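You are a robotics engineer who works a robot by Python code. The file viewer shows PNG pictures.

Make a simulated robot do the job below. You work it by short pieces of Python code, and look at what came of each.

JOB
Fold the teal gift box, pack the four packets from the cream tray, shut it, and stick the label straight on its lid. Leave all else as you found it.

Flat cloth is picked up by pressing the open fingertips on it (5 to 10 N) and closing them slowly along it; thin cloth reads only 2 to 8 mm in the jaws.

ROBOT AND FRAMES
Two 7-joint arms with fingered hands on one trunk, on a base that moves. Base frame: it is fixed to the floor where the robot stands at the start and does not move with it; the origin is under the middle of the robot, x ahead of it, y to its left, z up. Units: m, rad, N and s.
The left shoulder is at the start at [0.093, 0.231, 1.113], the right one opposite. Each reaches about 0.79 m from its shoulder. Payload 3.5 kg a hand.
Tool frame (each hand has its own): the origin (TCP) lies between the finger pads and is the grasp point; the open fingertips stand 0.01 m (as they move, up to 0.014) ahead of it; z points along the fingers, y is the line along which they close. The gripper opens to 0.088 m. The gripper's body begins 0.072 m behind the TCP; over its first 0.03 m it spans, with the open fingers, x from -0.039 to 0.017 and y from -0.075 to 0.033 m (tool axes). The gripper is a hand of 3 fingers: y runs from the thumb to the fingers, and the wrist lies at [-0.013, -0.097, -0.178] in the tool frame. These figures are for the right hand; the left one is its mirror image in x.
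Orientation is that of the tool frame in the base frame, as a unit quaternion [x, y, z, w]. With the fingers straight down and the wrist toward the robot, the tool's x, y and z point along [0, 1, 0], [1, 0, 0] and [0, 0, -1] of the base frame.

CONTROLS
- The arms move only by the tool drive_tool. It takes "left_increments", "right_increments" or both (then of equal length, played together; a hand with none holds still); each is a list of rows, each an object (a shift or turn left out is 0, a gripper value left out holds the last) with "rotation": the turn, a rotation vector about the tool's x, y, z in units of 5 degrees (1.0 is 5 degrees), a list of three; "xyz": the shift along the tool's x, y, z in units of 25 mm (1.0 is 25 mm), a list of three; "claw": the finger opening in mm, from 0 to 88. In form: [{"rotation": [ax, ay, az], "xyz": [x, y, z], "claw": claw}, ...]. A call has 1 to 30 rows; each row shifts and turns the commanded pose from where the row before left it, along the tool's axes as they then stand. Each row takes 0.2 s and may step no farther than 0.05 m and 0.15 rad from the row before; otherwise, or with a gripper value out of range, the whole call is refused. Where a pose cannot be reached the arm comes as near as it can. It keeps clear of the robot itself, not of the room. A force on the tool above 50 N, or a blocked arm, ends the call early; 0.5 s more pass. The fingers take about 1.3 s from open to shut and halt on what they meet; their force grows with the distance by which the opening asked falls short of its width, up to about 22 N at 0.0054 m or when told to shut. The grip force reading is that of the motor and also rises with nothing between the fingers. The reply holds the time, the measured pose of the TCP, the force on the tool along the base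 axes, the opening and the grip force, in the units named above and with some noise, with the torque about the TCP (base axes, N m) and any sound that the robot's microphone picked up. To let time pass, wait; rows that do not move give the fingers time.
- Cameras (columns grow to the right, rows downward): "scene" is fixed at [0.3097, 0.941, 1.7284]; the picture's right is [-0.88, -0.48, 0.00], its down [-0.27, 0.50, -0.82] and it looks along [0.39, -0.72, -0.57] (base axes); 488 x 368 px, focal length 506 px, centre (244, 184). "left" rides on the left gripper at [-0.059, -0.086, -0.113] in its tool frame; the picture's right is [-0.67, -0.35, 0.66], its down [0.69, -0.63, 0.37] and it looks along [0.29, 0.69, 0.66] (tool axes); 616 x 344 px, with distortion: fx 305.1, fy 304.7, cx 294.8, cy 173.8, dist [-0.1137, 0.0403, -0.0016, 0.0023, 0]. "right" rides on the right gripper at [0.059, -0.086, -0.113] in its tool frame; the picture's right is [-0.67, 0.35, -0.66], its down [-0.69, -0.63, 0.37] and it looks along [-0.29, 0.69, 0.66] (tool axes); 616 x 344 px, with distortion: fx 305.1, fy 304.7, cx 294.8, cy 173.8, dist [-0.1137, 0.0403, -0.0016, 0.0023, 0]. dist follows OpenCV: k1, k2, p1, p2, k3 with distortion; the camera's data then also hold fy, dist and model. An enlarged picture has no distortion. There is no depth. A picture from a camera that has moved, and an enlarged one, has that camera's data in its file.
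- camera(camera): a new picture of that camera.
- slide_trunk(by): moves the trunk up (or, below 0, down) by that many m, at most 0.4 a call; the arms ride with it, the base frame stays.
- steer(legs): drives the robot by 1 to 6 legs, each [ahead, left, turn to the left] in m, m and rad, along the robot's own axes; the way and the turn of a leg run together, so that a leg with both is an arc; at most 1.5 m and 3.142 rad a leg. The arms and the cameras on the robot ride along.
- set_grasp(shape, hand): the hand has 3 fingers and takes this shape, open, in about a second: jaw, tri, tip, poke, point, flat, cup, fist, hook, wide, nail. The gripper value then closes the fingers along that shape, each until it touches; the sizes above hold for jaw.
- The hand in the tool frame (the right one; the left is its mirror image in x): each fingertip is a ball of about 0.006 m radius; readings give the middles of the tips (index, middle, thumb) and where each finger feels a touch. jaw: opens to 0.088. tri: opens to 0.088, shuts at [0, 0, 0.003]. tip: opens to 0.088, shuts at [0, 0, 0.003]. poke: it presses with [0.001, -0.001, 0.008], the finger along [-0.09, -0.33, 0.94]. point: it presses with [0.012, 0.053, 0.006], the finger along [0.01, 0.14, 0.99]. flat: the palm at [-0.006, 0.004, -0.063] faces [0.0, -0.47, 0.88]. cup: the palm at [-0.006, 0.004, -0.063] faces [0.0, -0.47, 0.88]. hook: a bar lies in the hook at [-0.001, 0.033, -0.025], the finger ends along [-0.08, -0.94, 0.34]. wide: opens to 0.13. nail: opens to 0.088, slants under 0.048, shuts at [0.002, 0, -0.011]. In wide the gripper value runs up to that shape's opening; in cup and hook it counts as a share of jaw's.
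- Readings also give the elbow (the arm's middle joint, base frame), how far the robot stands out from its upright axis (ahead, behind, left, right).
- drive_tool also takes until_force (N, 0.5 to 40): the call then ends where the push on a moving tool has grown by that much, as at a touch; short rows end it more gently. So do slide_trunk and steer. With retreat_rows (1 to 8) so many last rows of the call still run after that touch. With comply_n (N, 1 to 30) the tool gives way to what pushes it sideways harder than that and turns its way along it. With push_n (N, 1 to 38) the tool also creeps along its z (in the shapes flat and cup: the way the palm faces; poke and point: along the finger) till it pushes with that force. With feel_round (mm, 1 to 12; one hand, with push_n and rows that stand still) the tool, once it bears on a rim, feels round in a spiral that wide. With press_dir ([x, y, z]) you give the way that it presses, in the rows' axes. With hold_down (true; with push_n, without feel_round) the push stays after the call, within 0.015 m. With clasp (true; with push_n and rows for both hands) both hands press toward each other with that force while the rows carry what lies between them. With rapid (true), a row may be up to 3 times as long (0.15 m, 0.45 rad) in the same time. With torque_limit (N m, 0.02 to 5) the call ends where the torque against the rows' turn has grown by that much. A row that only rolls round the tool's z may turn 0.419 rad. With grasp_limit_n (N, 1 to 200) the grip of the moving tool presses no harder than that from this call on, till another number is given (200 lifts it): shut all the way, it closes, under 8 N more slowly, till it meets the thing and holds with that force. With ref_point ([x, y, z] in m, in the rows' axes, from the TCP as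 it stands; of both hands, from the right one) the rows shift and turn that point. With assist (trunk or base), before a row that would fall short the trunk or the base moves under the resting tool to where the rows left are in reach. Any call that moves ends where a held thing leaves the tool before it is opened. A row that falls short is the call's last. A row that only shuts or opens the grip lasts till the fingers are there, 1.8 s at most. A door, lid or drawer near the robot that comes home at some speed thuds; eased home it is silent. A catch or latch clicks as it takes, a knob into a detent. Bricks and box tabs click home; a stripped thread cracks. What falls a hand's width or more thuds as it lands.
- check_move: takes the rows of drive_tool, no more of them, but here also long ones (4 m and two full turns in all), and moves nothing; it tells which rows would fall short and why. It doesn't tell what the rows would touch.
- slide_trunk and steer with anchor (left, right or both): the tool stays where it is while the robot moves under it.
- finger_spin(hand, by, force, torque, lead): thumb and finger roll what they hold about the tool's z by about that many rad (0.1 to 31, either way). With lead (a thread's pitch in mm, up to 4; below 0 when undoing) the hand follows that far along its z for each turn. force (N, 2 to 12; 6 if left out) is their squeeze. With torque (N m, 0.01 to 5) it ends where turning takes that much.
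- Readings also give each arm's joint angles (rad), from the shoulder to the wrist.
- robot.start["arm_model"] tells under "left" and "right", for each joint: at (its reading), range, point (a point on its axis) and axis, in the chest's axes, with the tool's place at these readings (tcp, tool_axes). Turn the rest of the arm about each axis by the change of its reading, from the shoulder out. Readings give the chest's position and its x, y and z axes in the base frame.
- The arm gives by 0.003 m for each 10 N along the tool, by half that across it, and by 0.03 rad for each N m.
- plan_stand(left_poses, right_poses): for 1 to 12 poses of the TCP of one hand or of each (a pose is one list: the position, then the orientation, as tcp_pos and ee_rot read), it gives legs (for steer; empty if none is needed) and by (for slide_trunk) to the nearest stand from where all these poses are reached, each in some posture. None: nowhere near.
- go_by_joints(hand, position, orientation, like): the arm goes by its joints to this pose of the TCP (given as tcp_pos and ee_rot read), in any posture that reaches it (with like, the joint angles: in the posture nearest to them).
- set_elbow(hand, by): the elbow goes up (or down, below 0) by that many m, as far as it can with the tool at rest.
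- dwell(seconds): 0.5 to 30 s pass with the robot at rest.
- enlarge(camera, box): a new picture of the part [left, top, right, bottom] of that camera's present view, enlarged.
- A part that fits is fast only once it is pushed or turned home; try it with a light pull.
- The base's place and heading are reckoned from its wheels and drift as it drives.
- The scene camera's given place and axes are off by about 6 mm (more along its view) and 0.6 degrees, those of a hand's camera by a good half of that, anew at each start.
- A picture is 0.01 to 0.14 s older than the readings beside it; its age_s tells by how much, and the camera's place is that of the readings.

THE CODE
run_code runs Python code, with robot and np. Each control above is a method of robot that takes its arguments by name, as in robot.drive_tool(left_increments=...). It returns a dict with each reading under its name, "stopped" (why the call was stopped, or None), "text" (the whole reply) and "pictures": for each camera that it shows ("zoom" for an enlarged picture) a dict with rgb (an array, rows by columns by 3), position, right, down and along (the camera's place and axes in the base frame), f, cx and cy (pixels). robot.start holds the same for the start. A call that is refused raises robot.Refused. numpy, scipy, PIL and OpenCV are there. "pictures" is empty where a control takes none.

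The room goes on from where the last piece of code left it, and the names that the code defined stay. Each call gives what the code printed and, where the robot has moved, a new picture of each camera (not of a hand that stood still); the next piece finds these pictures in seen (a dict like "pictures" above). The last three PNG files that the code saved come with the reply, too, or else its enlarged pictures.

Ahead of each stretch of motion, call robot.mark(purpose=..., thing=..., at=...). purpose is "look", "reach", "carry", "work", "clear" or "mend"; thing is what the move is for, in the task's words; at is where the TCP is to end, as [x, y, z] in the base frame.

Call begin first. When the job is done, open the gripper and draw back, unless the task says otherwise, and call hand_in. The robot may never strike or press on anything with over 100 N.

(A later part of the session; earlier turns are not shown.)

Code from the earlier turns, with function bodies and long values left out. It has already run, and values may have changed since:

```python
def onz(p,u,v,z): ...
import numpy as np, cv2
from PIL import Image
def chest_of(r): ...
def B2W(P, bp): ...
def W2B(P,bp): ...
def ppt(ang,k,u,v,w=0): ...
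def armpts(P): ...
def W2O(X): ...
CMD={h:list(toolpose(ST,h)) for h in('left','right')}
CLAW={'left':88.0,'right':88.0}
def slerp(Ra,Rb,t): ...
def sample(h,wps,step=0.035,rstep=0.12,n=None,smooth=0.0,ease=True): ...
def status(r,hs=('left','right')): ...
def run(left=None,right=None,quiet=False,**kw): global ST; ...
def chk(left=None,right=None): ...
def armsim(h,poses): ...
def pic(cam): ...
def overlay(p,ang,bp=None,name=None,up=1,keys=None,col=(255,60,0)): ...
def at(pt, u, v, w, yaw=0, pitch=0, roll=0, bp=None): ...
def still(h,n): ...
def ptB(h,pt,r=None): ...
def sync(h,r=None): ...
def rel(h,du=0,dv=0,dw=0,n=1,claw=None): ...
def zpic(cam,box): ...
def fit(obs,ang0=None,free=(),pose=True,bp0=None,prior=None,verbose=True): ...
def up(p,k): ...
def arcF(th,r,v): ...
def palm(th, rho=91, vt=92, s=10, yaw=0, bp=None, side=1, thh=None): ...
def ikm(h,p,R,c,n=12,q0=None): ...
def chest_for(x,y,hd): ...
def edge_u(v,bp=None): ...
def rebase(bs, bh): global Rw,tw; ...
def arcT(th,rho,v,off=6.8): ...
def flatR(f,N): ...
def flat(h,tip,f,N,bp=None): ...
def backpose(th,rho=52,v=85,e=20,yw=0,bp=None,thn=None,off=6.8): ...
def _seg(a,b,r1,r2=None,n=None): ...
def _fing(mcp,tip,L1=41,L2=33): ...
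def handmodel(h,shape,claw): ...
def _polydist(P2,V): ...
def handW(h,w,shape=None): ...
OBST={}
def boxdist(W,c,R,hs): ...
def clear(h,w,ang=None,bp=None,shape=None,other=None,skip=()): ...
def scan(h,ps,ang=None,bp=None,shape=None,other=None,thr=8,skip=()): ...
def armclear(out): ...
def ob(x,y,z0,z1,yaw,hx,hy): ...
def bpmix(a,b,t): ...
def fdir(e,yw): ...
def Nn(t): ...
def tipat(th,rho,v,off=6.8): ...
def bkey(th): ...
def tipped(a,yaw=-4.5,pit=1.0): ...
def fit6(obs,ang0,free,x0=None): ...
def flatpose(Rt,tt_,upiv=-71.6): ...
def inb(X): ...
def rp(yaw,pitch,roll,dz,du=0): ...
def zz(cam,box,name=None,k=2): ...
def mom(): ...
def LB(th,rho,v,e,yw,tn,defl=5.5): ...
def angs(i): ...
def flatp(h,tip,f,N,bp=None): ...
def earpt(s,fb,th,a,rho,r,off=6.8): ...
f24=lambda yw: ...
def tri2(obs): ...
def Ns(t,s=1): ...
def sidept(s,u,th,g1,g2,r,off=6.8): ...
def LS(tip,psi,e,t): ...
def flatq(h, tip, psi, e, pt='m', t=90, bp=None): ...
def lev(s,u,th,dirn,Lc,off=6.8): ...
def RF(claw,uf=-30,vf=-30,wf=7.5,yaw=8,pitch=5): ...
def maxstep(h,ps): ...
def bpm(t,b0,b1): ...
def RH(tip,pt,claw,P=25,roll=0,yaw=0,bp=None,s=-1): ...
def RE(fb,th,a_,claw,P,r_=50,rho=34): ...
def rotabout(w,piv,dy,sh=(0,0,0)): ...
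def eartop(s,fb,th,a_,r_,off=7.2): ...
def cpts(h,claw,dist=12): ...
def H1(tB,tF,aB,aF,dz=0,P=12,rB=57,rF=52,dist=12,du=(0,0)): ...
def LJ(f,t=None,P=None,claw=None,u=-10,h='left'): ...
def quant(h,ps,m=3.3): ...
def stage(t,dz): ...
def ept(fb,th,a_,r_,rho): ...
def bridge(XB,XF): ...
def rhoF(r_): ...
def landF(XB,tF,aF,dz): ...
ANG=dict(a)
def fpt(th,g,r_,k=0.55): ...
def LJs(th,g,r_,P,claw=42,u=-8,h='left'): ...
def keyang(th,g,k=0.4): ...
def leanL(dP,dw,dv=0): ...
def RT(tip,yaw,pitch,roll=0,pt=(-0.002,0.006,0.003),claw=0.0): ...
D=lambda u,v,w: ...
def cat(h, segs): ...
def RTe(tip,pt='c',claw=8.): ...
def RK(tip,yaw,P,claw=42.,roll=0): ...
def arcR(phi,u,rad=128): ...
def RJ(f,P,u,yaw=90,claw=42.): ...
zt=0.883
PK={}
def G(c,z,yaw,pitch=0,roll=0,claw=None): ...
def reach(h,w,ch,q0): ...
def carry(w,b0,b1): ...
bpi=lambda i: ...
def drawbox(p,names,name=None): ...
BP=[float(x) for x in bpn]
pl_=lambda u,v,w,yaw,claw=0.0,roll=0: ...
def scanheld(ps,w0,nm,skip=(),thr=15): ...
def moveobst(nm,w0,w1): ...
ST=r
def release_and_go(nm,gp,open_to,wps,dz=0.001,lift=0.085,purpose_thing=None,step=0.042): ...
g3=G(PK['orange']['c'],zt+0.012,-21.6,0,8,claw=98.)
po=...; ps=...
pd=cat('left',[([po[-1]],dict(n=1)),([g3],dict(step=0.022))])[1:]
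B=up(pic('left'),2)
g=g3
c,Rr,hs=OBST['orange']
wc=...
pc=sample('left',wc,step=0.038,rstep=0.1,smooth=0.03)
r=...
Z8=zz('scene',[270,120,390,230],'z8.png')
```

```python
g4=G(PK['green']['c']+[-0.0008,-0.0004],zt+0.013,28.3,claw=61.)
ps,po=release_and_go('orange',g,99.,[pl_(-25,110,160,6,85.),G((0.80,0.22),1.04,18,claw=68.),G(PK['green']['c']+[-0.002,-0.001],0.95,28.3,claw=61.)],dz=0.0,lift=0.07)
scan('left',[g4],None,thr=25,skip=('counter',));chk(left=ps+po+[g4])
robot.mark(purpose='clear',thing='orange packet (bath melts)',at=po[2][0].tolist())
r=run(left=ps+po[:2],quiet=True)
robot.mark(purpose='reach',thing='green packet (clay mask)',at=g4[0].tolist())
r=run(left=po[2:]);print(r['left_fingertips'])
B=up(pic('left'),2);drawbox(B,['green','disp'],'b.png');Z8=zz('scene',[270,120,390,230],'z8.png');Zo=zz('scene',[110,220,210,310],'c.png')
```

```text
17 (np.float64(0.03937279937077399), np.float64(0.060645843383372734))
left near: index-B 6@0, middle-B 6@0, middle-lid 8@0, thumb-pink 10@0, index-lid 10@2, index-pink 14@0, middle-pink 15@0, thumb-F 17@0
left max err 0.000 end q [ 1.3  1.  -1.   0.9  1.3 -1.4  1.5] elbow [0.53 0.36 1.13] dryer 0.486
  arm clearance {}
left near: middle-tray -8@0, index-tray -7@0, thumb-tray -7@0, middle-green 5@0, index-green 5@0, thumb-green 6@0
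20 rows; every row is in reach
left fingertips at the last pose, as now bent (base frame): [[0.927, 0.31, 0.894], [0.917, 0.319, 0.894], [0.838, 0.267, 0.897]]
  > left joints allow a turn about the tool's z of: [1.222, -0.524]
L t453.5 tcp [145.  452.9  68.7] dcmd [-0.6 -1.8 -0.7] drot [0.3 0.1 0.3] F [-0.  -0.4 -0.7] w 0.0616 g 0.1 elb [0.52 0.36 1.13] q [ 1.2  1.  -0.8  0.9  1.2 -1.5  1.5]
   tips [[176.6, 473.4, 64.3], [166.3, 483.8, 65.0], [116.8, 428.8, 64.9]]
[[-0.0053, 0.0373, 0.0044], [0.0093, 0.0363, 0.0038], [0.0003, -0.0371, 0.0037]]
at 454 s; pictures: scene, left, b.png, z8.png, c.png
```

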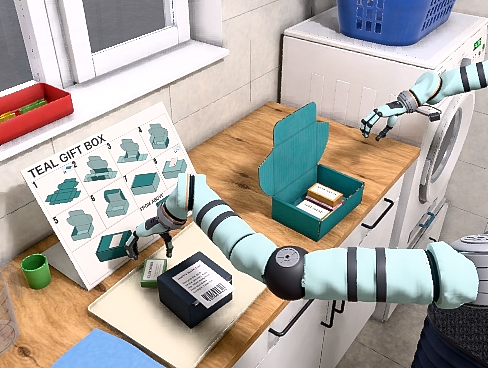

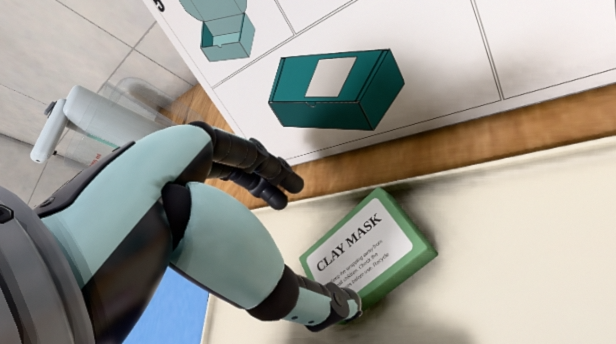

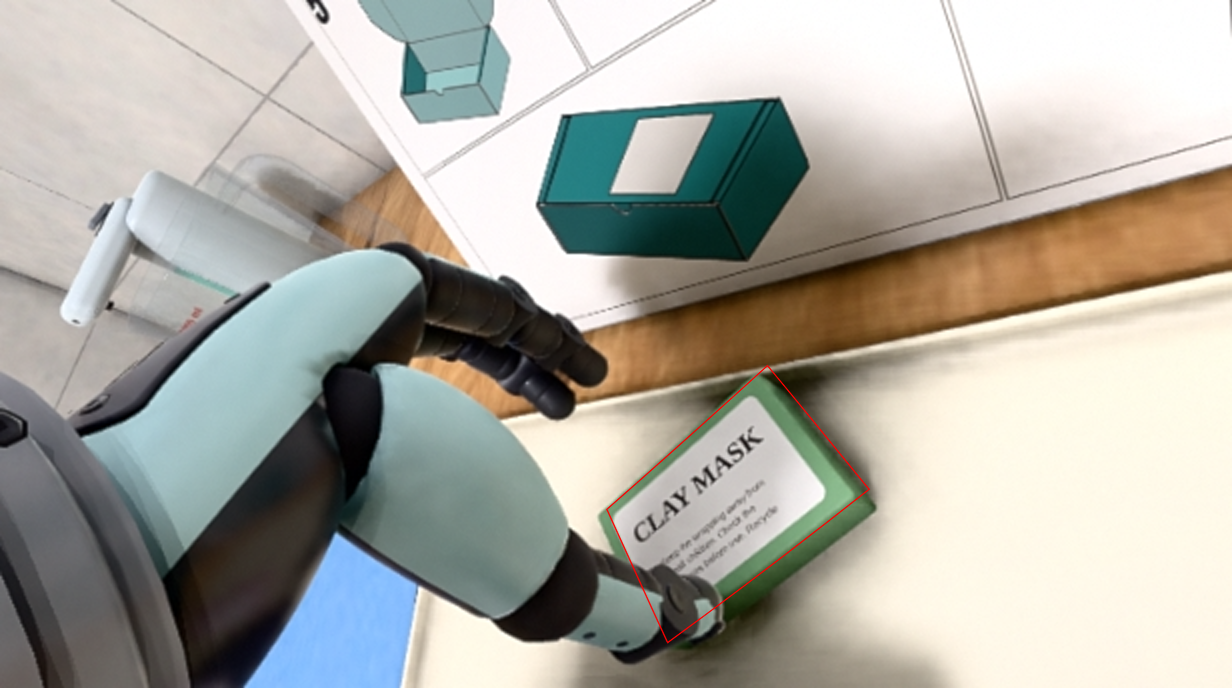

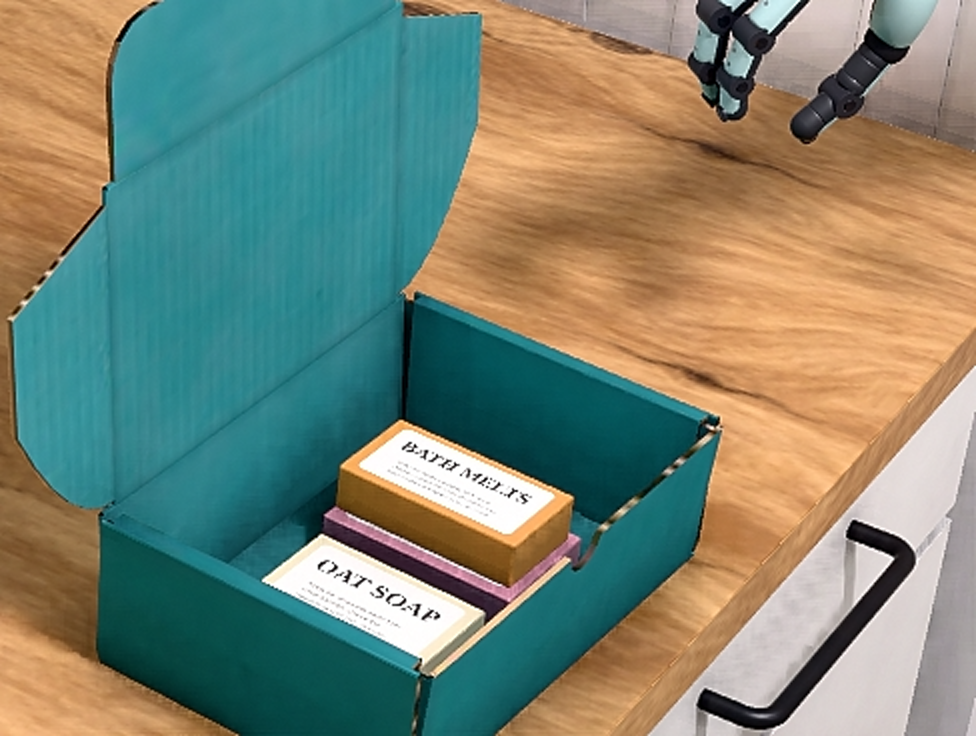

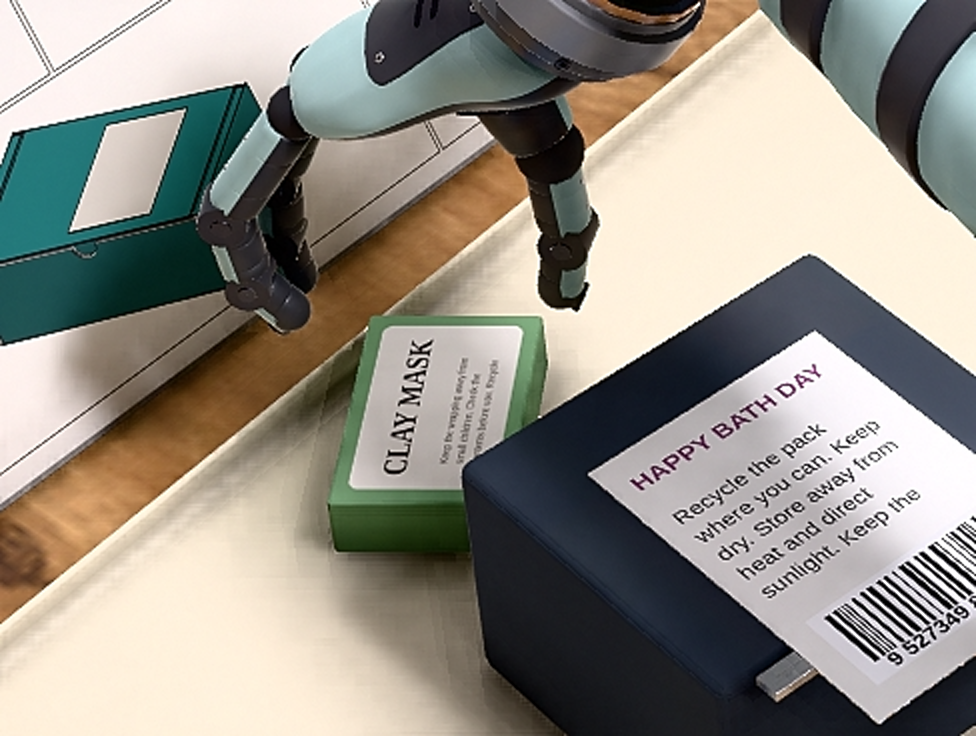

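```python
q=[onz(B,x,y,zt+0.0186) for x,y in((763,370),(862,497),(599,516))];cg=(q[1]+q[2])/2;print('green by hand cam',cg.round(4),PK['green']['c'].round(4))
cg=0.5*(cg[:2]+PK['green']['c'])
c,Rr,hs=OBST['green'];OBST['green']=(np.r_[cg,c[2]],Rr,hs)
sync('left')
g=G(cg+[-0.0005,-0.0003],zt+0.013,28.3,claw=61.)
r=run(left=sample('left',[g],step=0.018))
r=run(left=[(g[0],g[1],0.0)]*3,grasp_limit_n=10);print(r['left_fingertips'])
wc=[(g[0]+[-0.002,-0.002,0.115],g[1],0.0),G((0.73,0.15),1.035,-30,claw=0.),pl_(-14,75,128,-72),pl_(-2,35,100,-90),pl_(-2,35,44,-90)]
pc=sample('left',wc,step=0.036,rstep=0.125,smooth=0.03);print(len(pc),maxstep('left',pc))
scan('left',[(w[0],w[1],50.) for w in pc],ANG,thr=22,skip=('green','tray','counter'));scanheld(pc,g,'green',skip=('counter',),thr=28);armclear(armsim('left',pc));chk(left=pc)
```

```text
green by hand cam [0.8852 0.2947 0.9016] [0.8871 0.292 ]
  > left joints allow a turn about the tool's z of: [1.047, -0.524]
L t454.7 tcp [146.2 456.5  16.1] dcmd [ 0.6 -0.3  0.7] drot [-0.2 -0.  -0.1] F [0.4 0.2 0.5] w 0.0616 g 0.0 elb [0.52 0.35 1.1 ] q [ 1.2  0.9 -0.9  0.9  1.1 -1.4  1.4]
   tips [[178.0, 476.7, 11.6], [167.8, 487.1, 12.2], [117.9, 432.5, 12.4]]
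  > left_mean force: [-0.02, -0.08, 0.13]
  > left_touch: [[-0.0055, 0.0241, 0.0026], [0.0085, 0.0239, 0.0032], [0.0003, -0.0261, 0.0019]]
  > right_mean force: [0.08, -0.07, 0.08]
  > left joints allow a turn about the tool's z of: [1.047, -0.524]
L t456.3 tcp [146.4 456.4  16.3] dcmd [ 0.7 -0.4  0.9] drot [-0.2 -0.1 -0.1] F [0.7 0.2 0.7] w 0.0446 g 9.6 elb [0.52 0.35 1.1 ] q [ 1.2  0.9 -0.9  0.9  1.1 -1.4  1.4]
   tips [[170.7, 470.7, 13.5], [162.2, 481.0, 14.1], [123.1, 436.0, 13.1]]
[[-0.0049, 0.0278, 0.0028], [0.0084, 0.028, 0.0021], [-0.0003, -0.0309, 0.0031]]
24 (np.float64(0.03471603483200899), np.float64(0.12054178761114259))
left near: middle-orange 5@23, index-orange 6@23, middle-oat 13@23, index-oat 14@23, thumb-oat 14@23, middle-pink 18@23, index-pink 19@23
held green {'tray': (9, 0), 'disp': (25, 1), 'oat': (9, 23), 'orange': (20, 23), 'pink': (20, 23)}
left max err 0.000 end q [ 1.2  0.5 -0.8  1.2  1.9 -1.5 -0.3] elbow [0.52 0.24 1.06] dryer 0.656
  arm clearance {}
24 rows; every row is in reach
left fingertips at the last pose, as now bent (base frame): [[0.638, -0.112, 0.923], [0.651, -0.115, 0.923], [0.655, -0.056, 0.924]]
at 456 s; pictures: scene, left
```

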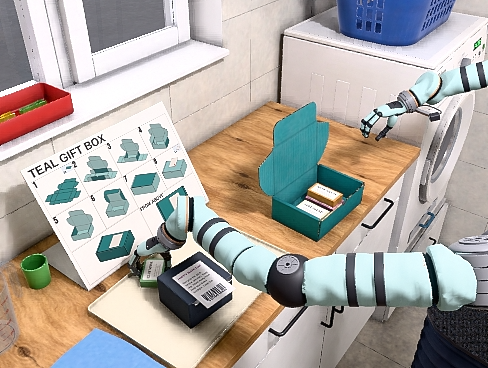

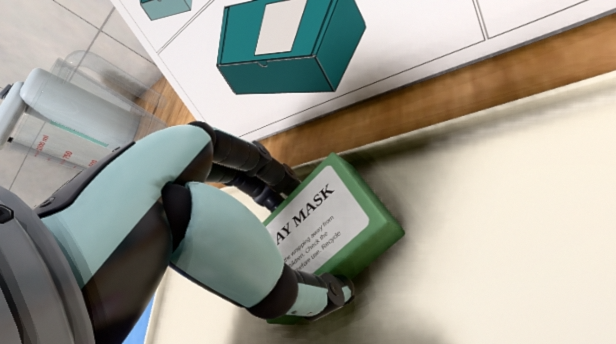

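```python
wc=[(g[0]+[-0.002,-0.002,0.118],g[1],0.0),G((0.73,0.15),1.035,-30,claw=0.),pl_(-14,78,128,-72),pl_(-2,38,100,-90),pl_(-2,38,45,-90)]
pc=sample('left',wc,step=0.036,rstep=0.125,smooth=0.028)
robot.mark(purpose='carry',thing='green packet (clay mask)',at=pl_(-2,38,37,-90)[0].tolist())
r=run(left=pc)
if not r['stopped']:
    r=run(left=rel('left',dw=-14,n=5),until_force=3)
Z8=zz('scene',[270,120,390,230],'z8.png')
```

```text
> left_touch: [[-0.0049, 0.0242, 0.0032], [0.0094, 0.0238, 0.0028], [0.0009, -0.0256, 0.002]]
  > left joints allow a turn about the tool's z of: [0.873, -2.269]
L t462.2 tcp [-3.5 40.3 47.4] dcmd [-1.5  2.3  2.4] drot [ 0.1 -0.2  0. ] F [-0.1 -0.  -0.2] w 0.0438 g 10.4 elb [0.53 0.25 1.06] q [ 1.2  0.5 -0.8  1.3  1.9 -1.5 -0.3]
   tips [[-8.8, 13.3, 45.0], [4.9, 12.3, 45.2], [-1.8, 70.0, 45.5]]
STOPPED: stopped in row 5 (left hand): the force on the tool changed by as much as was asked; the commanded pose now lies on the row's line, as far along as the tool got
  > left_touch: [[-0.0059, 0.024, 0.0024], [0.0087, 0.0226, 0.0028], [-0.0007, -0.0256, 0.0025]]
  > left joints allow a turn about the tool's z of: [0.873, -2.269]
  > stopped in row 5 (left hand): the force on the tool changed by as much as was asked; the commanded pose now lies on the row's line, as far along as the tool got
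L t463.7 tcp [-3.5 40.2 37.4] dcmd [-1.5  2.2  6.4] drot [ 0.1 -0.2  0. ] F [ 1.  -0.3  0.2] w 0.0441 g 10.2 elb [0.52 0.25 1.06] q [ 1.2  0.5 -0.8  1.3  1.9 -1.5 -0.3]
   tips [[-8.7, 13.2, 35.0], [6.1, 13.2, 34.3], [-3.0, 69.8, 35.2]]
at 464 s; pictures: scene, left, z8.png
```

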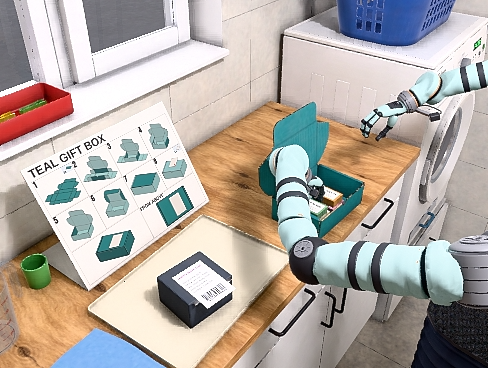

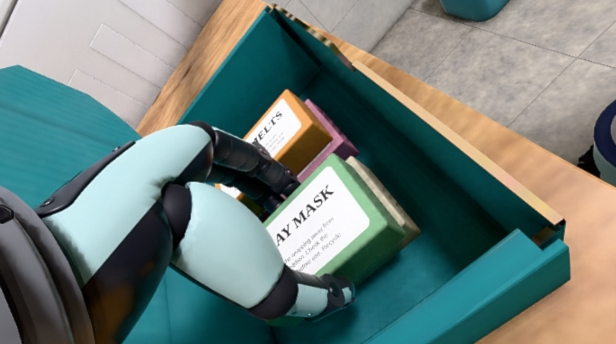

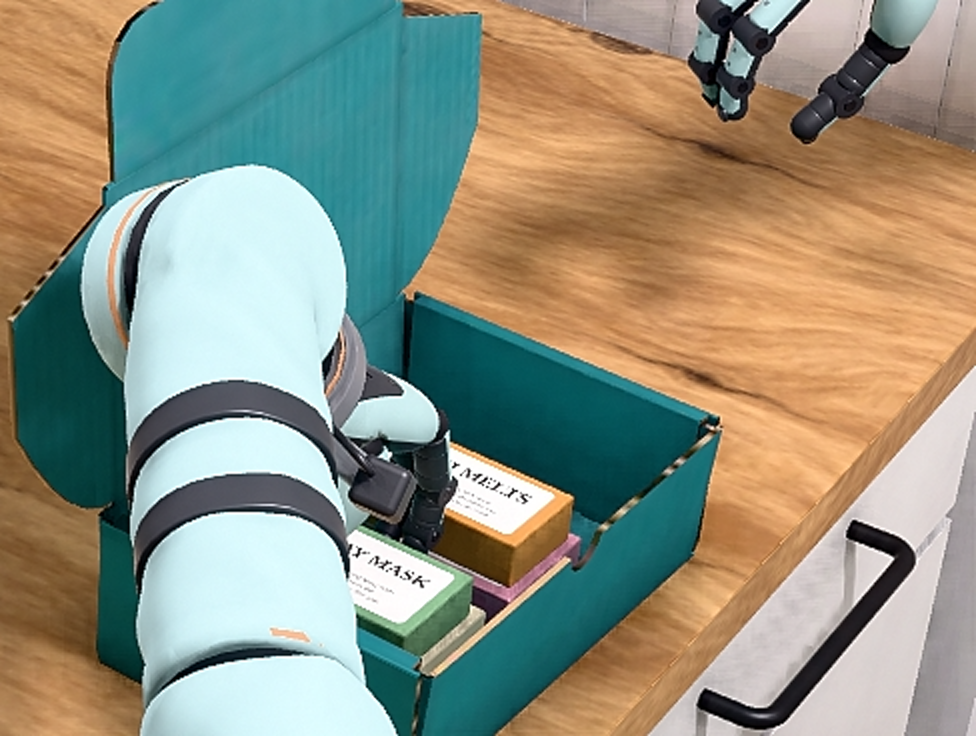

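```python
moveobst('green',g,CMD['left'])
for nm,dz in(('orange',0.003),('green',0.002)): c,Rr,hs=OBST[nm];OBST[nm]=(c+[0,0,dz],Rr,hs)
SG={'left':1,'right':-1}
def wingpt(h,a,d,s_,off=0,ang=None):
    k='wL' if h=='left' else 'wR';return ppt(dict(ang or ANG,**{k:a}),k,140.2+s_,SG[h]*(97.2+d),-off)
def HS(h,tip,pt,claw,Y,P=20,roll=0): return RH(tip,pt,claw,P=P,roll=roll,yaw=SG[h]*Y,s=SG[h])
def tuckpt(t,r_,v,off=0,ang=None): return ppt(dict(ang or ANG,tuck=t),'tuck',280+r_,v,-off)
def TK(t,pit,claw,r_=44,v=-35,d=(0,0,0),yaw=0): return RT(tuckpt(t,r_,v)+d,yaw,pit,0,(0,0,0.0025),claw)
sync('right')
wr=[RT(tuckpt(0,44,-35)+[-45,-70,45],22,-36,0,(0,0,0.0025),30.),TK(0,-38,30.,d=(-4,0,30)),TK(0,-38,30.)]
pr=sample('right',wr,step=0.035,smooth=0.02)
scan('right',pr,ANG,thr=12);o=armsim('right',pr);armclear(o)
KT=[(10,-44),(25,-54),(45,-66),(65,-75),(85,-80)]
for t,pit in KT: print(t,W2B(TK(t,pit,0)[0],BP).round(),end=' ');scan('right',[TK(t,pit,1.6)],dict(ANG,tuck=t),thr=15)
o=armsim('right',pr+[TK(t,pit,0.) for t,pit in KT]);print([x[0].round(1).tolist() for x in o[-6:]])
chk(right=pr+[TK(t,pit,0.) for t,pit in KT])
for h in('left','right'):
    seq=[(HS(h,wingpt(h,0,44,92)+[0,SG[h]*45,0],'c',30.,40),0),(HS(h,wingpt(h,0,44,92),'c',30.,40),0),(HS(h,wingpt(h,30,44,92),'c',1.6,46),30),(HS(h,wingpt(h,58,44,92),'c',1.6,50),58),(HS(h,wingpt(h,75,33,104,6.8),'i',50.,25),75),(HS(h,wingpt(h,95,26,108,6.8),'i',50.,8),95)]
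    for w,a_ in seq: print(h,a_,W2B(w[0],BP).round(),end=' ');scan(h,[w],dict(ANG,wL=a_,wR=a_,tuck=43),thr=10)
    ch=chest_of(ST);q=np.array(ST[h+'_joint angles']);o=[]
    for w,a_ in seq: e_,q,P_=reach(h,w,ch,q);o.append((round(e_,3),q.round(1).tolist()))
    print(o[0],o[3],o[5])
```

```text
right near: index-tuck 8@10, middle-tuck 8@10, thumb-tuck 9@10
right max err 0.000 end q [ 2.1  0.7 -1.9  1.6  0.9 -1.1  2.2] elbow [ 0.34 -0.32  1.32] dryer 0.198
  arm clearance {}
10 [ 85. -35. 253.] right near: index-tuck -2@0, middle-tuck -1@0, thumb-tuck -1@0
25 [ 74. -35. 250.] right near: index-tuck -1@0, middle-tuck -1@0, thumb-tuck -1@0
45 [ 60. -35. 243.] right near: index-tuck -1@0, middle-tuck -0@0, thumb-tuck -0@0
65 [ 50. -35. 231.] right near: index-tuck -0@0, middle-tuck -0@0, thumb-tuck 0@0
85 [ 45. -35. 216.] right near: index-tuck -0@0, middle-tuck 0@0, thumb-tuck 1@0
right max err 0.000 end q [ 1.6  0.7 -1.7  1.8  0.  -2.   2.7] elbow [ 0.36 -0.36  1.16] dryer 0.198
[[2.1, 0.7, -1.9, 1.6, 0.9, -1.1, 2.2], [2.1, 0.8, -1.9, 1.7, 0.7, -1.3, 2.3], [2.0, 0.8, -1.8, 1.8, 0.6, -1.5, 2.5], [1.8, 0.7, -1.8, 1.9, 0.4, -1.8, 2.6], [1.7, 0.7, -1.8, 1.8, 0.2, -1.9, 2.7], [1.6, 0.7, -1.7, 1.8, 0.0, -2.0, 2.7]]
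16 rows; every row is in reach
right fingertips at the last pose, as now bent (base frame): [[0.689, -0.16, 1.117], [0.686, -0.175, 1.116], [0.68, -0.164, 1.075]]
left 0 [ 84. 188. 161.] left near: none
left 0 [ 84. 143. 161.] left near: middle-wL 8@0, index-wL 10@0, thumb-wL 10@0
left 30 [ 62. 137. 163.] left near: middle-wL -0@0, index-wL -0@0, thumb-wL 0@0
left 58 [ 47. 122. 164.] left near: index-wL -1@0, thumb-wL 0@0, middle-wL 1@0
left 75 [ 28. 103. 171.] left near: index-wL 0@0, middle-wL 4@0
left 95 [ 31. 101. 174.] left near: index-wL -0@0, middle-wL 4@0
(np.float64(0.0), [0.6, 0.3, -0.0, 1.9, 0.5, -1.2, 1.9]) (np.float64(0.0), [0.6, -0.0, -0.1, 2.0, 0.1, -1.4, 2.1]) (np.float64(0.0), [0.7, 0.4, -0.1, 1.9, 1.1, -1.2, 1.5])
right 0 [  84. -188.  161.] right near: none
right 0 [  84. -143.  161.] right near: middle-wR 8@0, index-wR 10@0, thumb-wR 10@0
right 30 [  62. -137.  163.] right near: middle-wR -0@0, index-wR -0@0, thumb-wR 0@0
right 58 [  47. -122.  164.] right near: index-wR -1@0, thumb-wR 0@0, middle-wR 1@0
right 75 [  28. -103.  171.] right near: index-wR 0@0, middle-wR 4@0
right 95 [  31. -101.  174.] right near: index-wR -0@0, middle-wR 4@0
(np.float64(0.0), [0.8, 0.8, -0.5, 1.7, 0.7, -0.8, 2.2]) (np.float64(0.0), [0.7, 0.3, -0.2, 1.9, 0.4, -1.3, 2.2]) (np.float64(0.0), [0.8, 0.7, -0.3, 1.7, 1.5, -0.9, 1.3])
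at 464 s; pictures: scene
```

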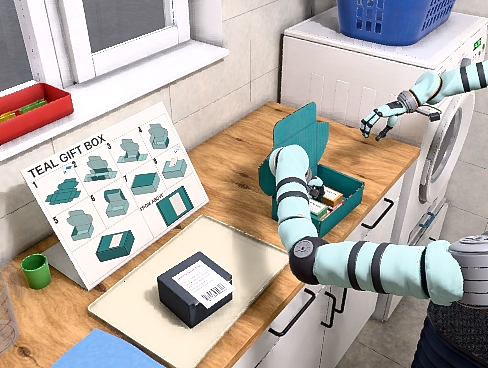

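```python
p,R=CMD['left']
wLp=HS('left',wingpt('left',0,44,92)+[-6,52,0],'c',30.,40)
ps=[(p,R,57.)]*2
CLAW['left']=57.
wl=[(p+[0,0,0.065],R,57.),(B2W([-20,130,150],BP),slerp(R,wLp[1],0.3),44.),(B2W([25,215,160],BP),slerp(R,wLp[1],0.8),30.),wLp]
pl=quant('left',sample('left',wl,step=0.03,rstep=0.11,smooth=0.03));CLAW['left']=0.
pl=ps+pl
wr=[RT(tuckpt(0,44,-35)+[-55,-80,45],22,-36,0,(0,0,0.0025),30.),TK(0,-38,30.,d=(-4,0,38))]
pr=still('right',4)+sample('right',wr,n=len(pl)-4,smooth=0.03)
print(len(pl),maxstep('left',pl),maxstep('right',pr))
scan('left',pl,ANG,thr=25,other=lambda i:handW('right',pr[i]),skip=('green','oat','pink','orange'));scan('right',pr,ANG,thr=25)
ol=armsim('left',pl);armclear(ol);orr=armsim('right',pr);print('arms apart',min(np.linalg.norm(armpts(a[2])[:,None]-armpts(b[2])[None],axis=2).min() for a,b in zip(ol,orr)));chk(left=pl,right=pr)
```

```text
27 (np.float64(0.02954345313038373), np.float64(0.108598533714055)) (np.float64(0.013546207022961077), np.float64(0.04644413836443787))
left near: thumb-iL 21@0, thumb-sL 21@0, thumb-eFL 24@0, thenar-iL 25@0, thenar-sL 25@0
right near: thumb-tuck 17@26
left max err 0.000 end q [ 0.6  0.4 -0.   1.9  0.5 -1.2  2. ] elbow [0.42 0.3  0.92] dryer 0.661
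  arm clearance {}
right max err 0.000 end q [ 2.1  0.8 -1.7  1.6  1.  -1.2  2.1] elbow [ 0.33 -0.34  1.32] dryer 0.183
arms apart 0.35153425614693706
27 rows; every row is in reach
left fingertips at the last pose, as now bent (base frame): [[0.789, 0.06, 1.044], [0.787, 0.064, 1.031], [0.738, 0.036, 1.04]]
right fingertips at the last pose, as now bent (base frame): [[0.744, -0.172, 1.182], [0.74, -0.187, 1.182], [0.71, -0.171, 1.157]]
at 464 s; pictures: scene
```

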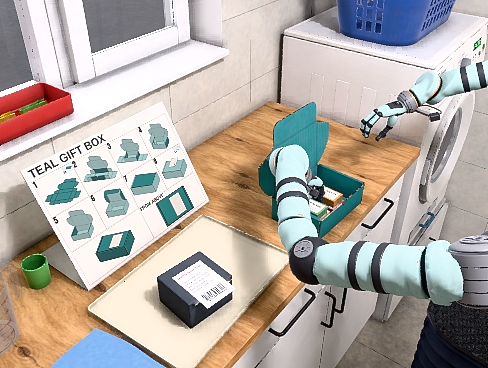

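```python
robot.mark(purpose='clear',thing='green packet (clay mask)',at=wl[0][0].tolist())
r=run(left=pl[:5],right=pr[:5],quiet=True)
robot.mark(purpose='reach',thing='front flap and left wing of the lid',at=pr[-1][0].tolist())
r=run(left=pl[5:]+[pl[-1]],right=pr[5:]+[pr[-1]])
Z8=zz('scene',[245,80,405,240],'z8.png');A=up(pic('right'),2);B=up(pic('left'),2)
overlay(Z8,ANG,BP,'z8.png',keys=('lid','tuck','wL','wR','F','B','base'));overlay(A,ANG,BP,'a.png',keys=('lid','tuck','wL','wR','F','B','base'));overlay(B,ANG,BP,'b.png',keys=('lid','tuck','wL','wR','F','B','base'));
```

```text
> left joints allow a turn about the tool's z of: [5.76, -2.443]
  > right joints allow a turn about the tool's z of: [1.396, -2.269]
L t471.6 tcp [ 78.6 196.3 159.2] dcmd [ 0.4  1.3 -1.7] drot [-0.3  0.3 -0.1] F [ 0.2 -0.2  0.7] w 0.0305 g 0.0 elb [0.42 0.31 0.92] q [ 0.6  0.4 -0.1  1.9  0.5 -1.2  2. ]
   tips [[98.7, 205.1, 162.6], [94.7, 210.4, 150.0], [63.1, 181.2, 158.9]]
R t471.6 tcp [ 88.7 -34.4 290.7] dcmd [-0.4  0.6 -0.7] drot [-0.2 -0.2  0.1] F [-0.1 -1.  -0.2] w 0.0303 g 0.0 elb [ 0.32 -0.29  1.38] q [ 2.4  0.7 -2.2  1.6  1.  -1.   2.3]
   tips [[107.3, -28.8, 301.6], [106.0, -43.5, 300.1], [72.9, -34.4, 276.0]]
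at 472 s; pictures: scene, right, left, z8.png, a.png, b.png
```

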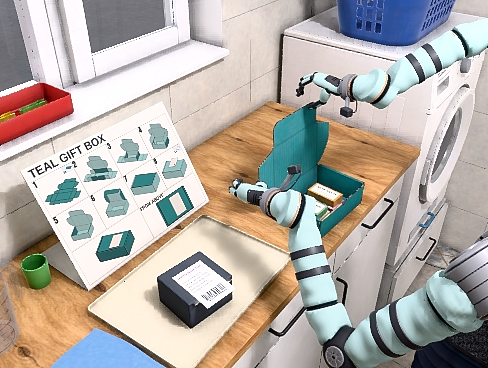

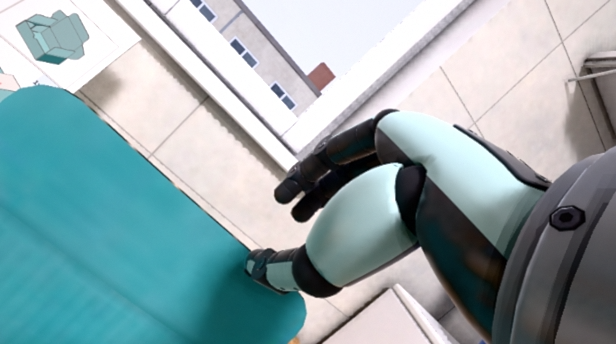

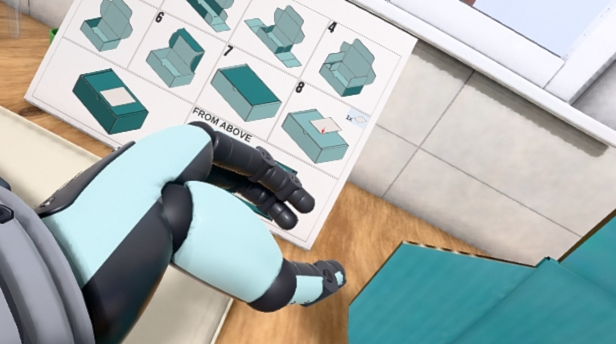

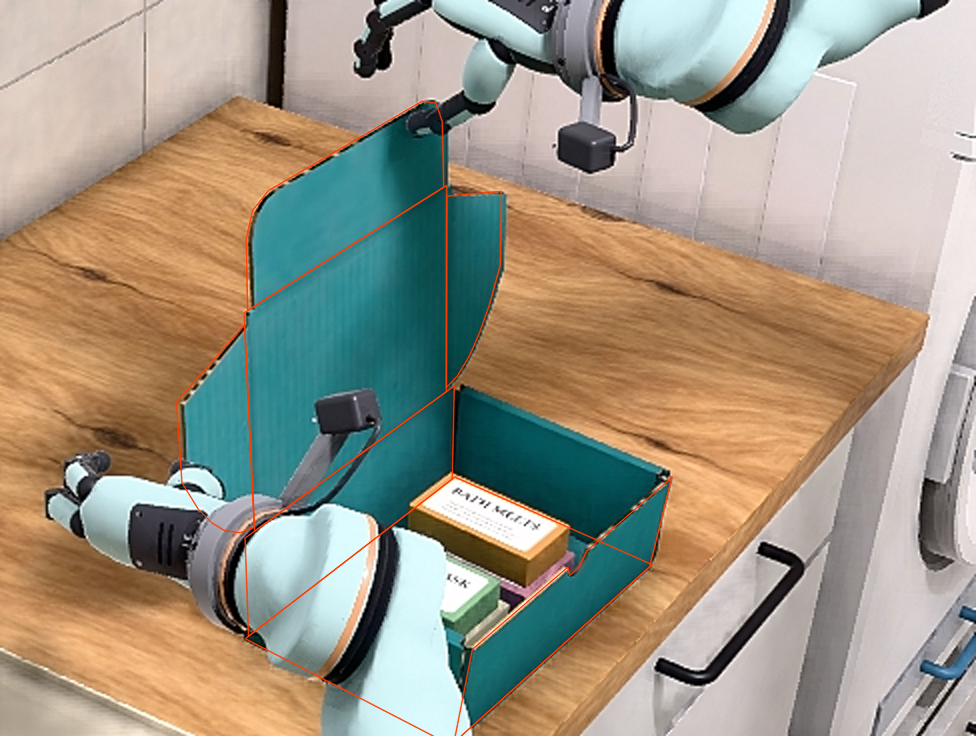

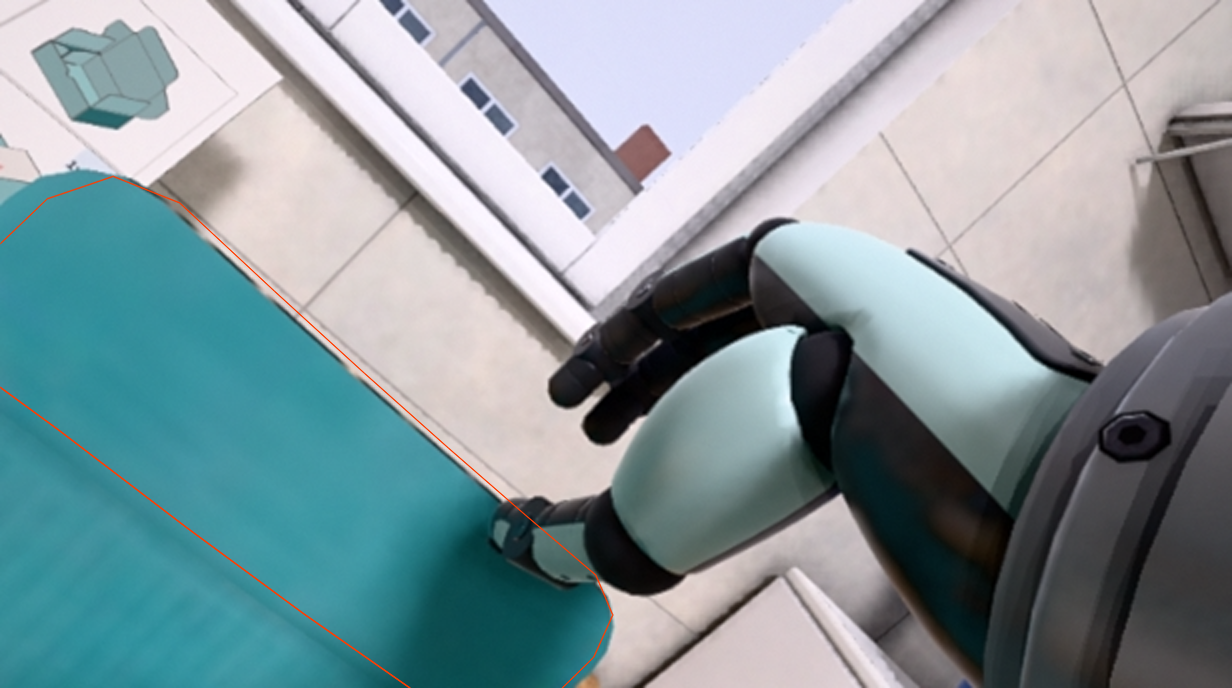

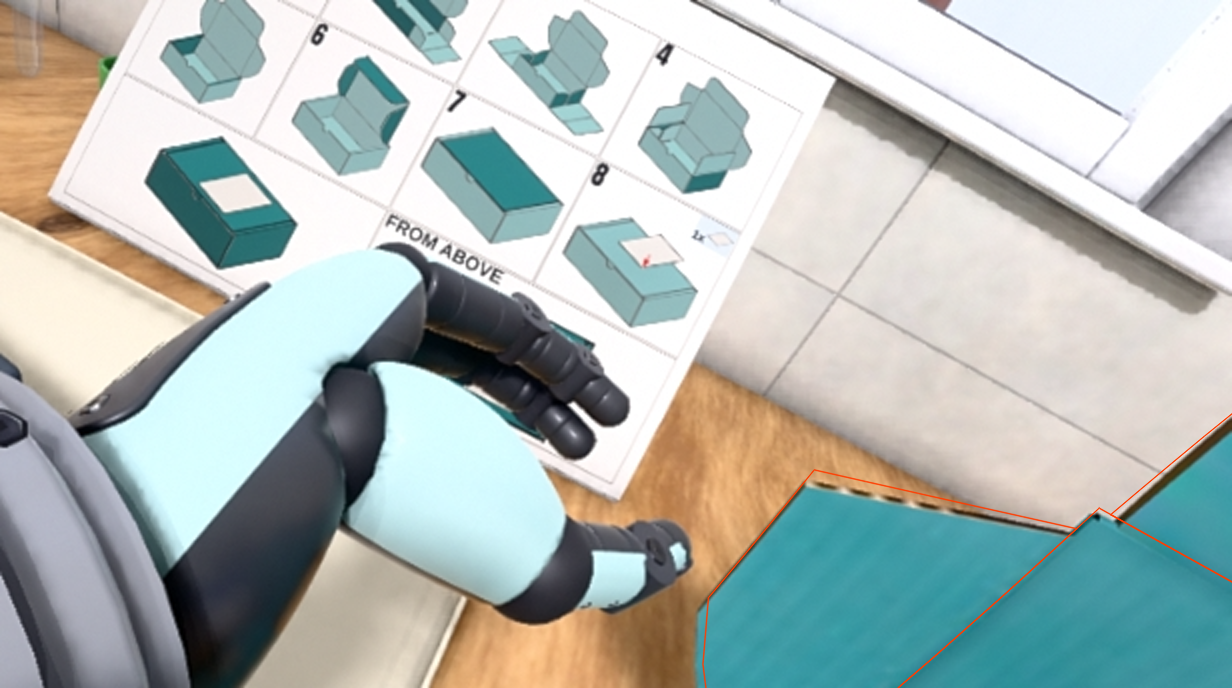

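```python
obs=[(Z8,'lid',(253,157,0),182,404),(Z8,'lid',(253,-157,0),507,192),(Z8,'lid',(280,-97.2,0),450,186),(Z8,'lid',(280,97.2,0),248,311),(Z8,'base',(-71.6,-109,0),652,566),(Z8,'F',(-140,-106,0),671,478),(Z8,'F',(-140,106,0),473,648),(Z8,'base',(71.6,109,0),246,637),
(B,'lid',(253,157,0),806,484),(B,'lid',(280,97.2,0),1097,513)]
bpn,an=fit(obs,ANG,free=('F','lid'))
for a_,b_ in(((182,404),(806,484)),((248,311),(1097,513))):
    X,res=tri2([(Z8,*a_),(B,*b_)]);print(W2B(X,BP).round(1),res)
print(ppt(ANG,'lid',253,157).round(1),ppt(ANG,'lid',280,97.2).round(1))
BP=[float(x) for x in bpn];ANG.update({k:float(v) for k,v in an.items()})
sync('right');sync('left')
w=TK(0,-38,30.,r_=43)
ps=sample('right',[w],step=0.012)
robot.mark(purpose='reach',thing='front flap of the lid',at=w[0].tolist())
r=run(right=ps)
w2=TK(8,-42,0.,r_=43)
robot.mark(purpose='work',thing='front flap of the lid (crease it)',at=TK(85,-80,0.,r_=43)[0].tolist())
r=run(right=[(w[0],w[1],0.0),w2,w2],grasp_limit_n=20)
Z8=zz('scene',[245,70,405,230],'z8.png');A=up(pic('right'),2);Image.fromarray(A['rgb']).save('a.png')
```

```text
pose [  0.6441  -0.1211 -12.428    0.8806] d [-0.9  0.6  0. ] ang {'F': 86.6, 'B': 85.5, 'eBL': 90.0, 'eFL': 90.0, 'oL': 90.0, 'sL': 72.0, 'iL': 108.0, 'lid': 0.0, 'eBR': 90.0, 'eFR': 90.0, 'oR': 90.0, 'sR': 76.0, 'iR': 104.0} res [-1.  -0.2 -1.3  0.2  0.5  0.3  0.2  1.8  0.5 -0.6  0.4 -0.4 -0.6  0.7 -0.1  1.3  1.8 -2.   1.7  0.7]
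[ 83.4 157.6 179.9] [-0.1  1.2  1.  -0.7]
[ 90.2  95.4 206.7] [-1.2  0.8  1.2  0.2]
[ 87.8 157.  180.7] [ 90.4  97.2 207.5]
  > right joints allow a turn about the tool's z of: [1.047, -2.443]
R t473.1 tcp [ 90.  -35.8 252.6] dcmd [ 0.3 -0.8 -0. ] drot [ 0.2  0.1 -0. ] F [0.7 0.1 1. ] w 0.0303 g 0.0 elb [ 0.33 -0.29  1.36] q [ 2.3  0.7 -2.1  1.7  0.9 -1.   2.4]
   tips [[108.7, -30.3, 263.4], [107.3, -45.0, 261.8], [74.2, -35.7, 238.0]]
  > right_touch: [[0.0085, 0.0117, -0.013], [-0.0083, 0.0015, 0.0012], [0.0005, -0.0048, 0.0024]]
  > right joints allow a turn about the tool's z of: [0.698, -3.142]
R t475.4 tcp [ 83.1 -35.1 252.7] dcmd [-0.5 -0.1  0.1] drot [0.2 0.1 0. ] F [-0.3  0.5 -0.2] w 0.0044 g 20.1 elb [ 0.33 -0.3   1.35] q [ 2.3  0.7 -2.1  1.7  0.8 -1.2  2.5]
   tips [[88.5, -28.8, 255.1], [88.0, -43.8, 253.0], [78.0, -33.8, 246.7]]
at 475 s; pictures: scene, right, z8.png, a.png
```

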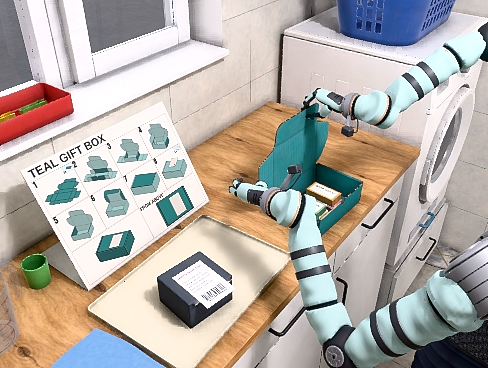

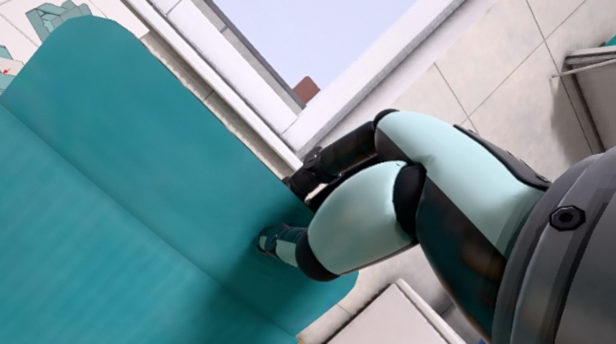

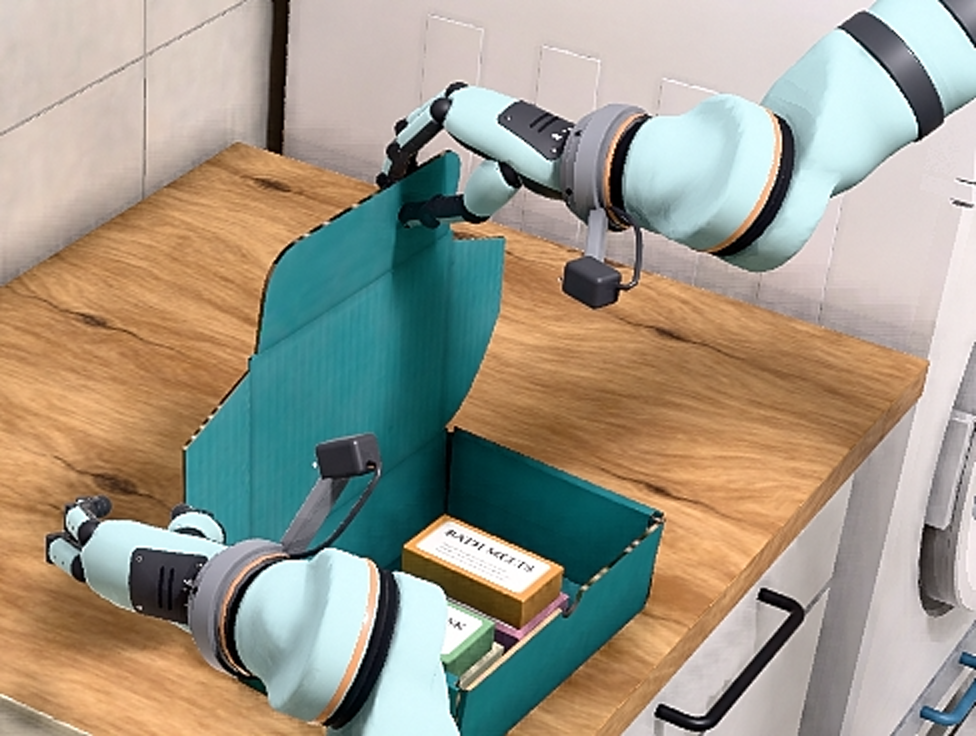

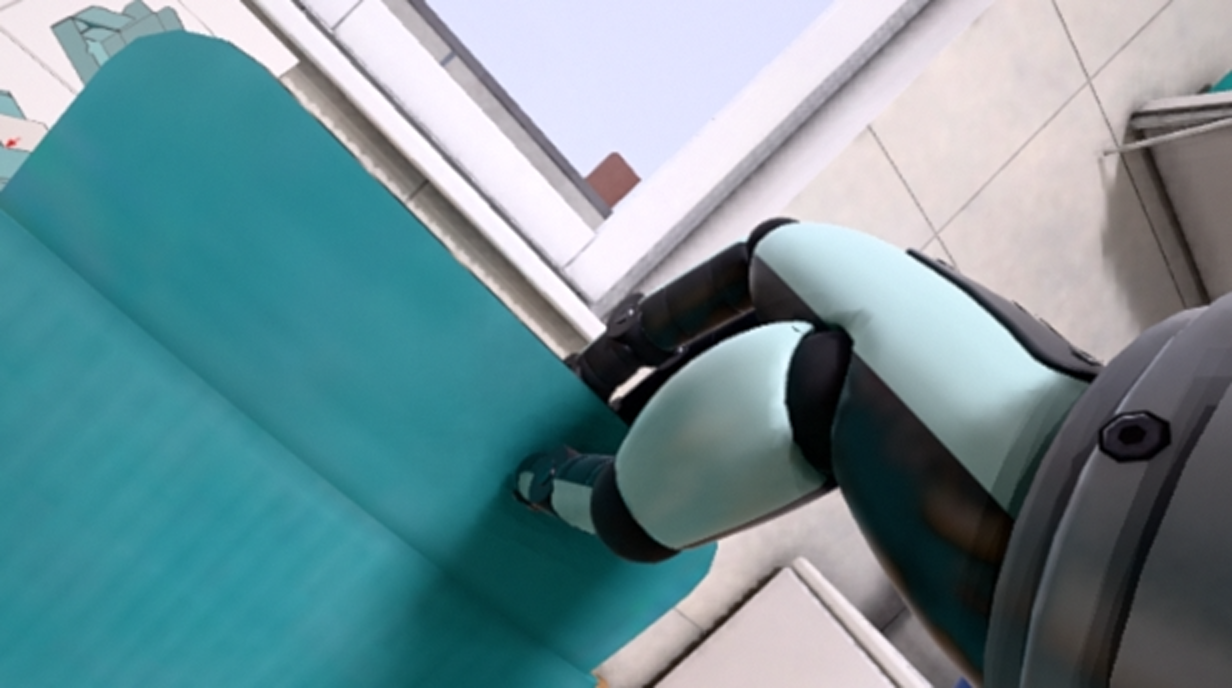

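```python
KT=[(20,-50),(35,-60),(50,-68),(68,-76),(86,-80)]
ps=sample('right',[TK(t,pit,0.,r_=43) for t,pit in KT],step=0.006,rstep=0.07,smooth=0.003);print(len(ps))
r=run(right=ps+[ps[-1]]*2,until_force=22)
Z8=zz('scene',[245,70,405,230],'z8.png');A=up(pic('right'),2);overlay(A,dict(ANG,tuck=86),BP,'a.png',keys=('lid','tuck','wL','wR','F','B','base'));overlay(Z8,dict(ANG,tuck=86),BP,'z8.png',keys=('lid','tuck','wL','wR','F','B','base'));
```

```text
13
  > left_mean force: [0.2, 0.14, -0.2]
  > right_mean force: [-1.12, 0.42, 5.7]
  > right_touch: [[0.0056, 0.0015, 0.0012], [-0.0123, 0.0008, 0.0026], [0.0017, -0.0022, 0.0016]]
  > right joints allow a turn about the tool's z of: [1.571, -2.443]
R t478.8 tcp [ 42.4 -35.2 218.9] dcmd [-0.5 -0.2  4.3] drot [-0.1 -0.5 -0.2] F [-0.8  0.   5. ] w 0.0031 g 20.2 elb [ 0.36 -0.35  1.18] q [ 1.6  0.7 -1.8  1.8  0.1 -2.   2.8]
   tips [[44.7, -29.5, 223.0], [45.4, -47.2, 222.6], [42.1, -33.9, 213.1]]
at 479 s; pictures: scene, right, a.png, z8.png
```

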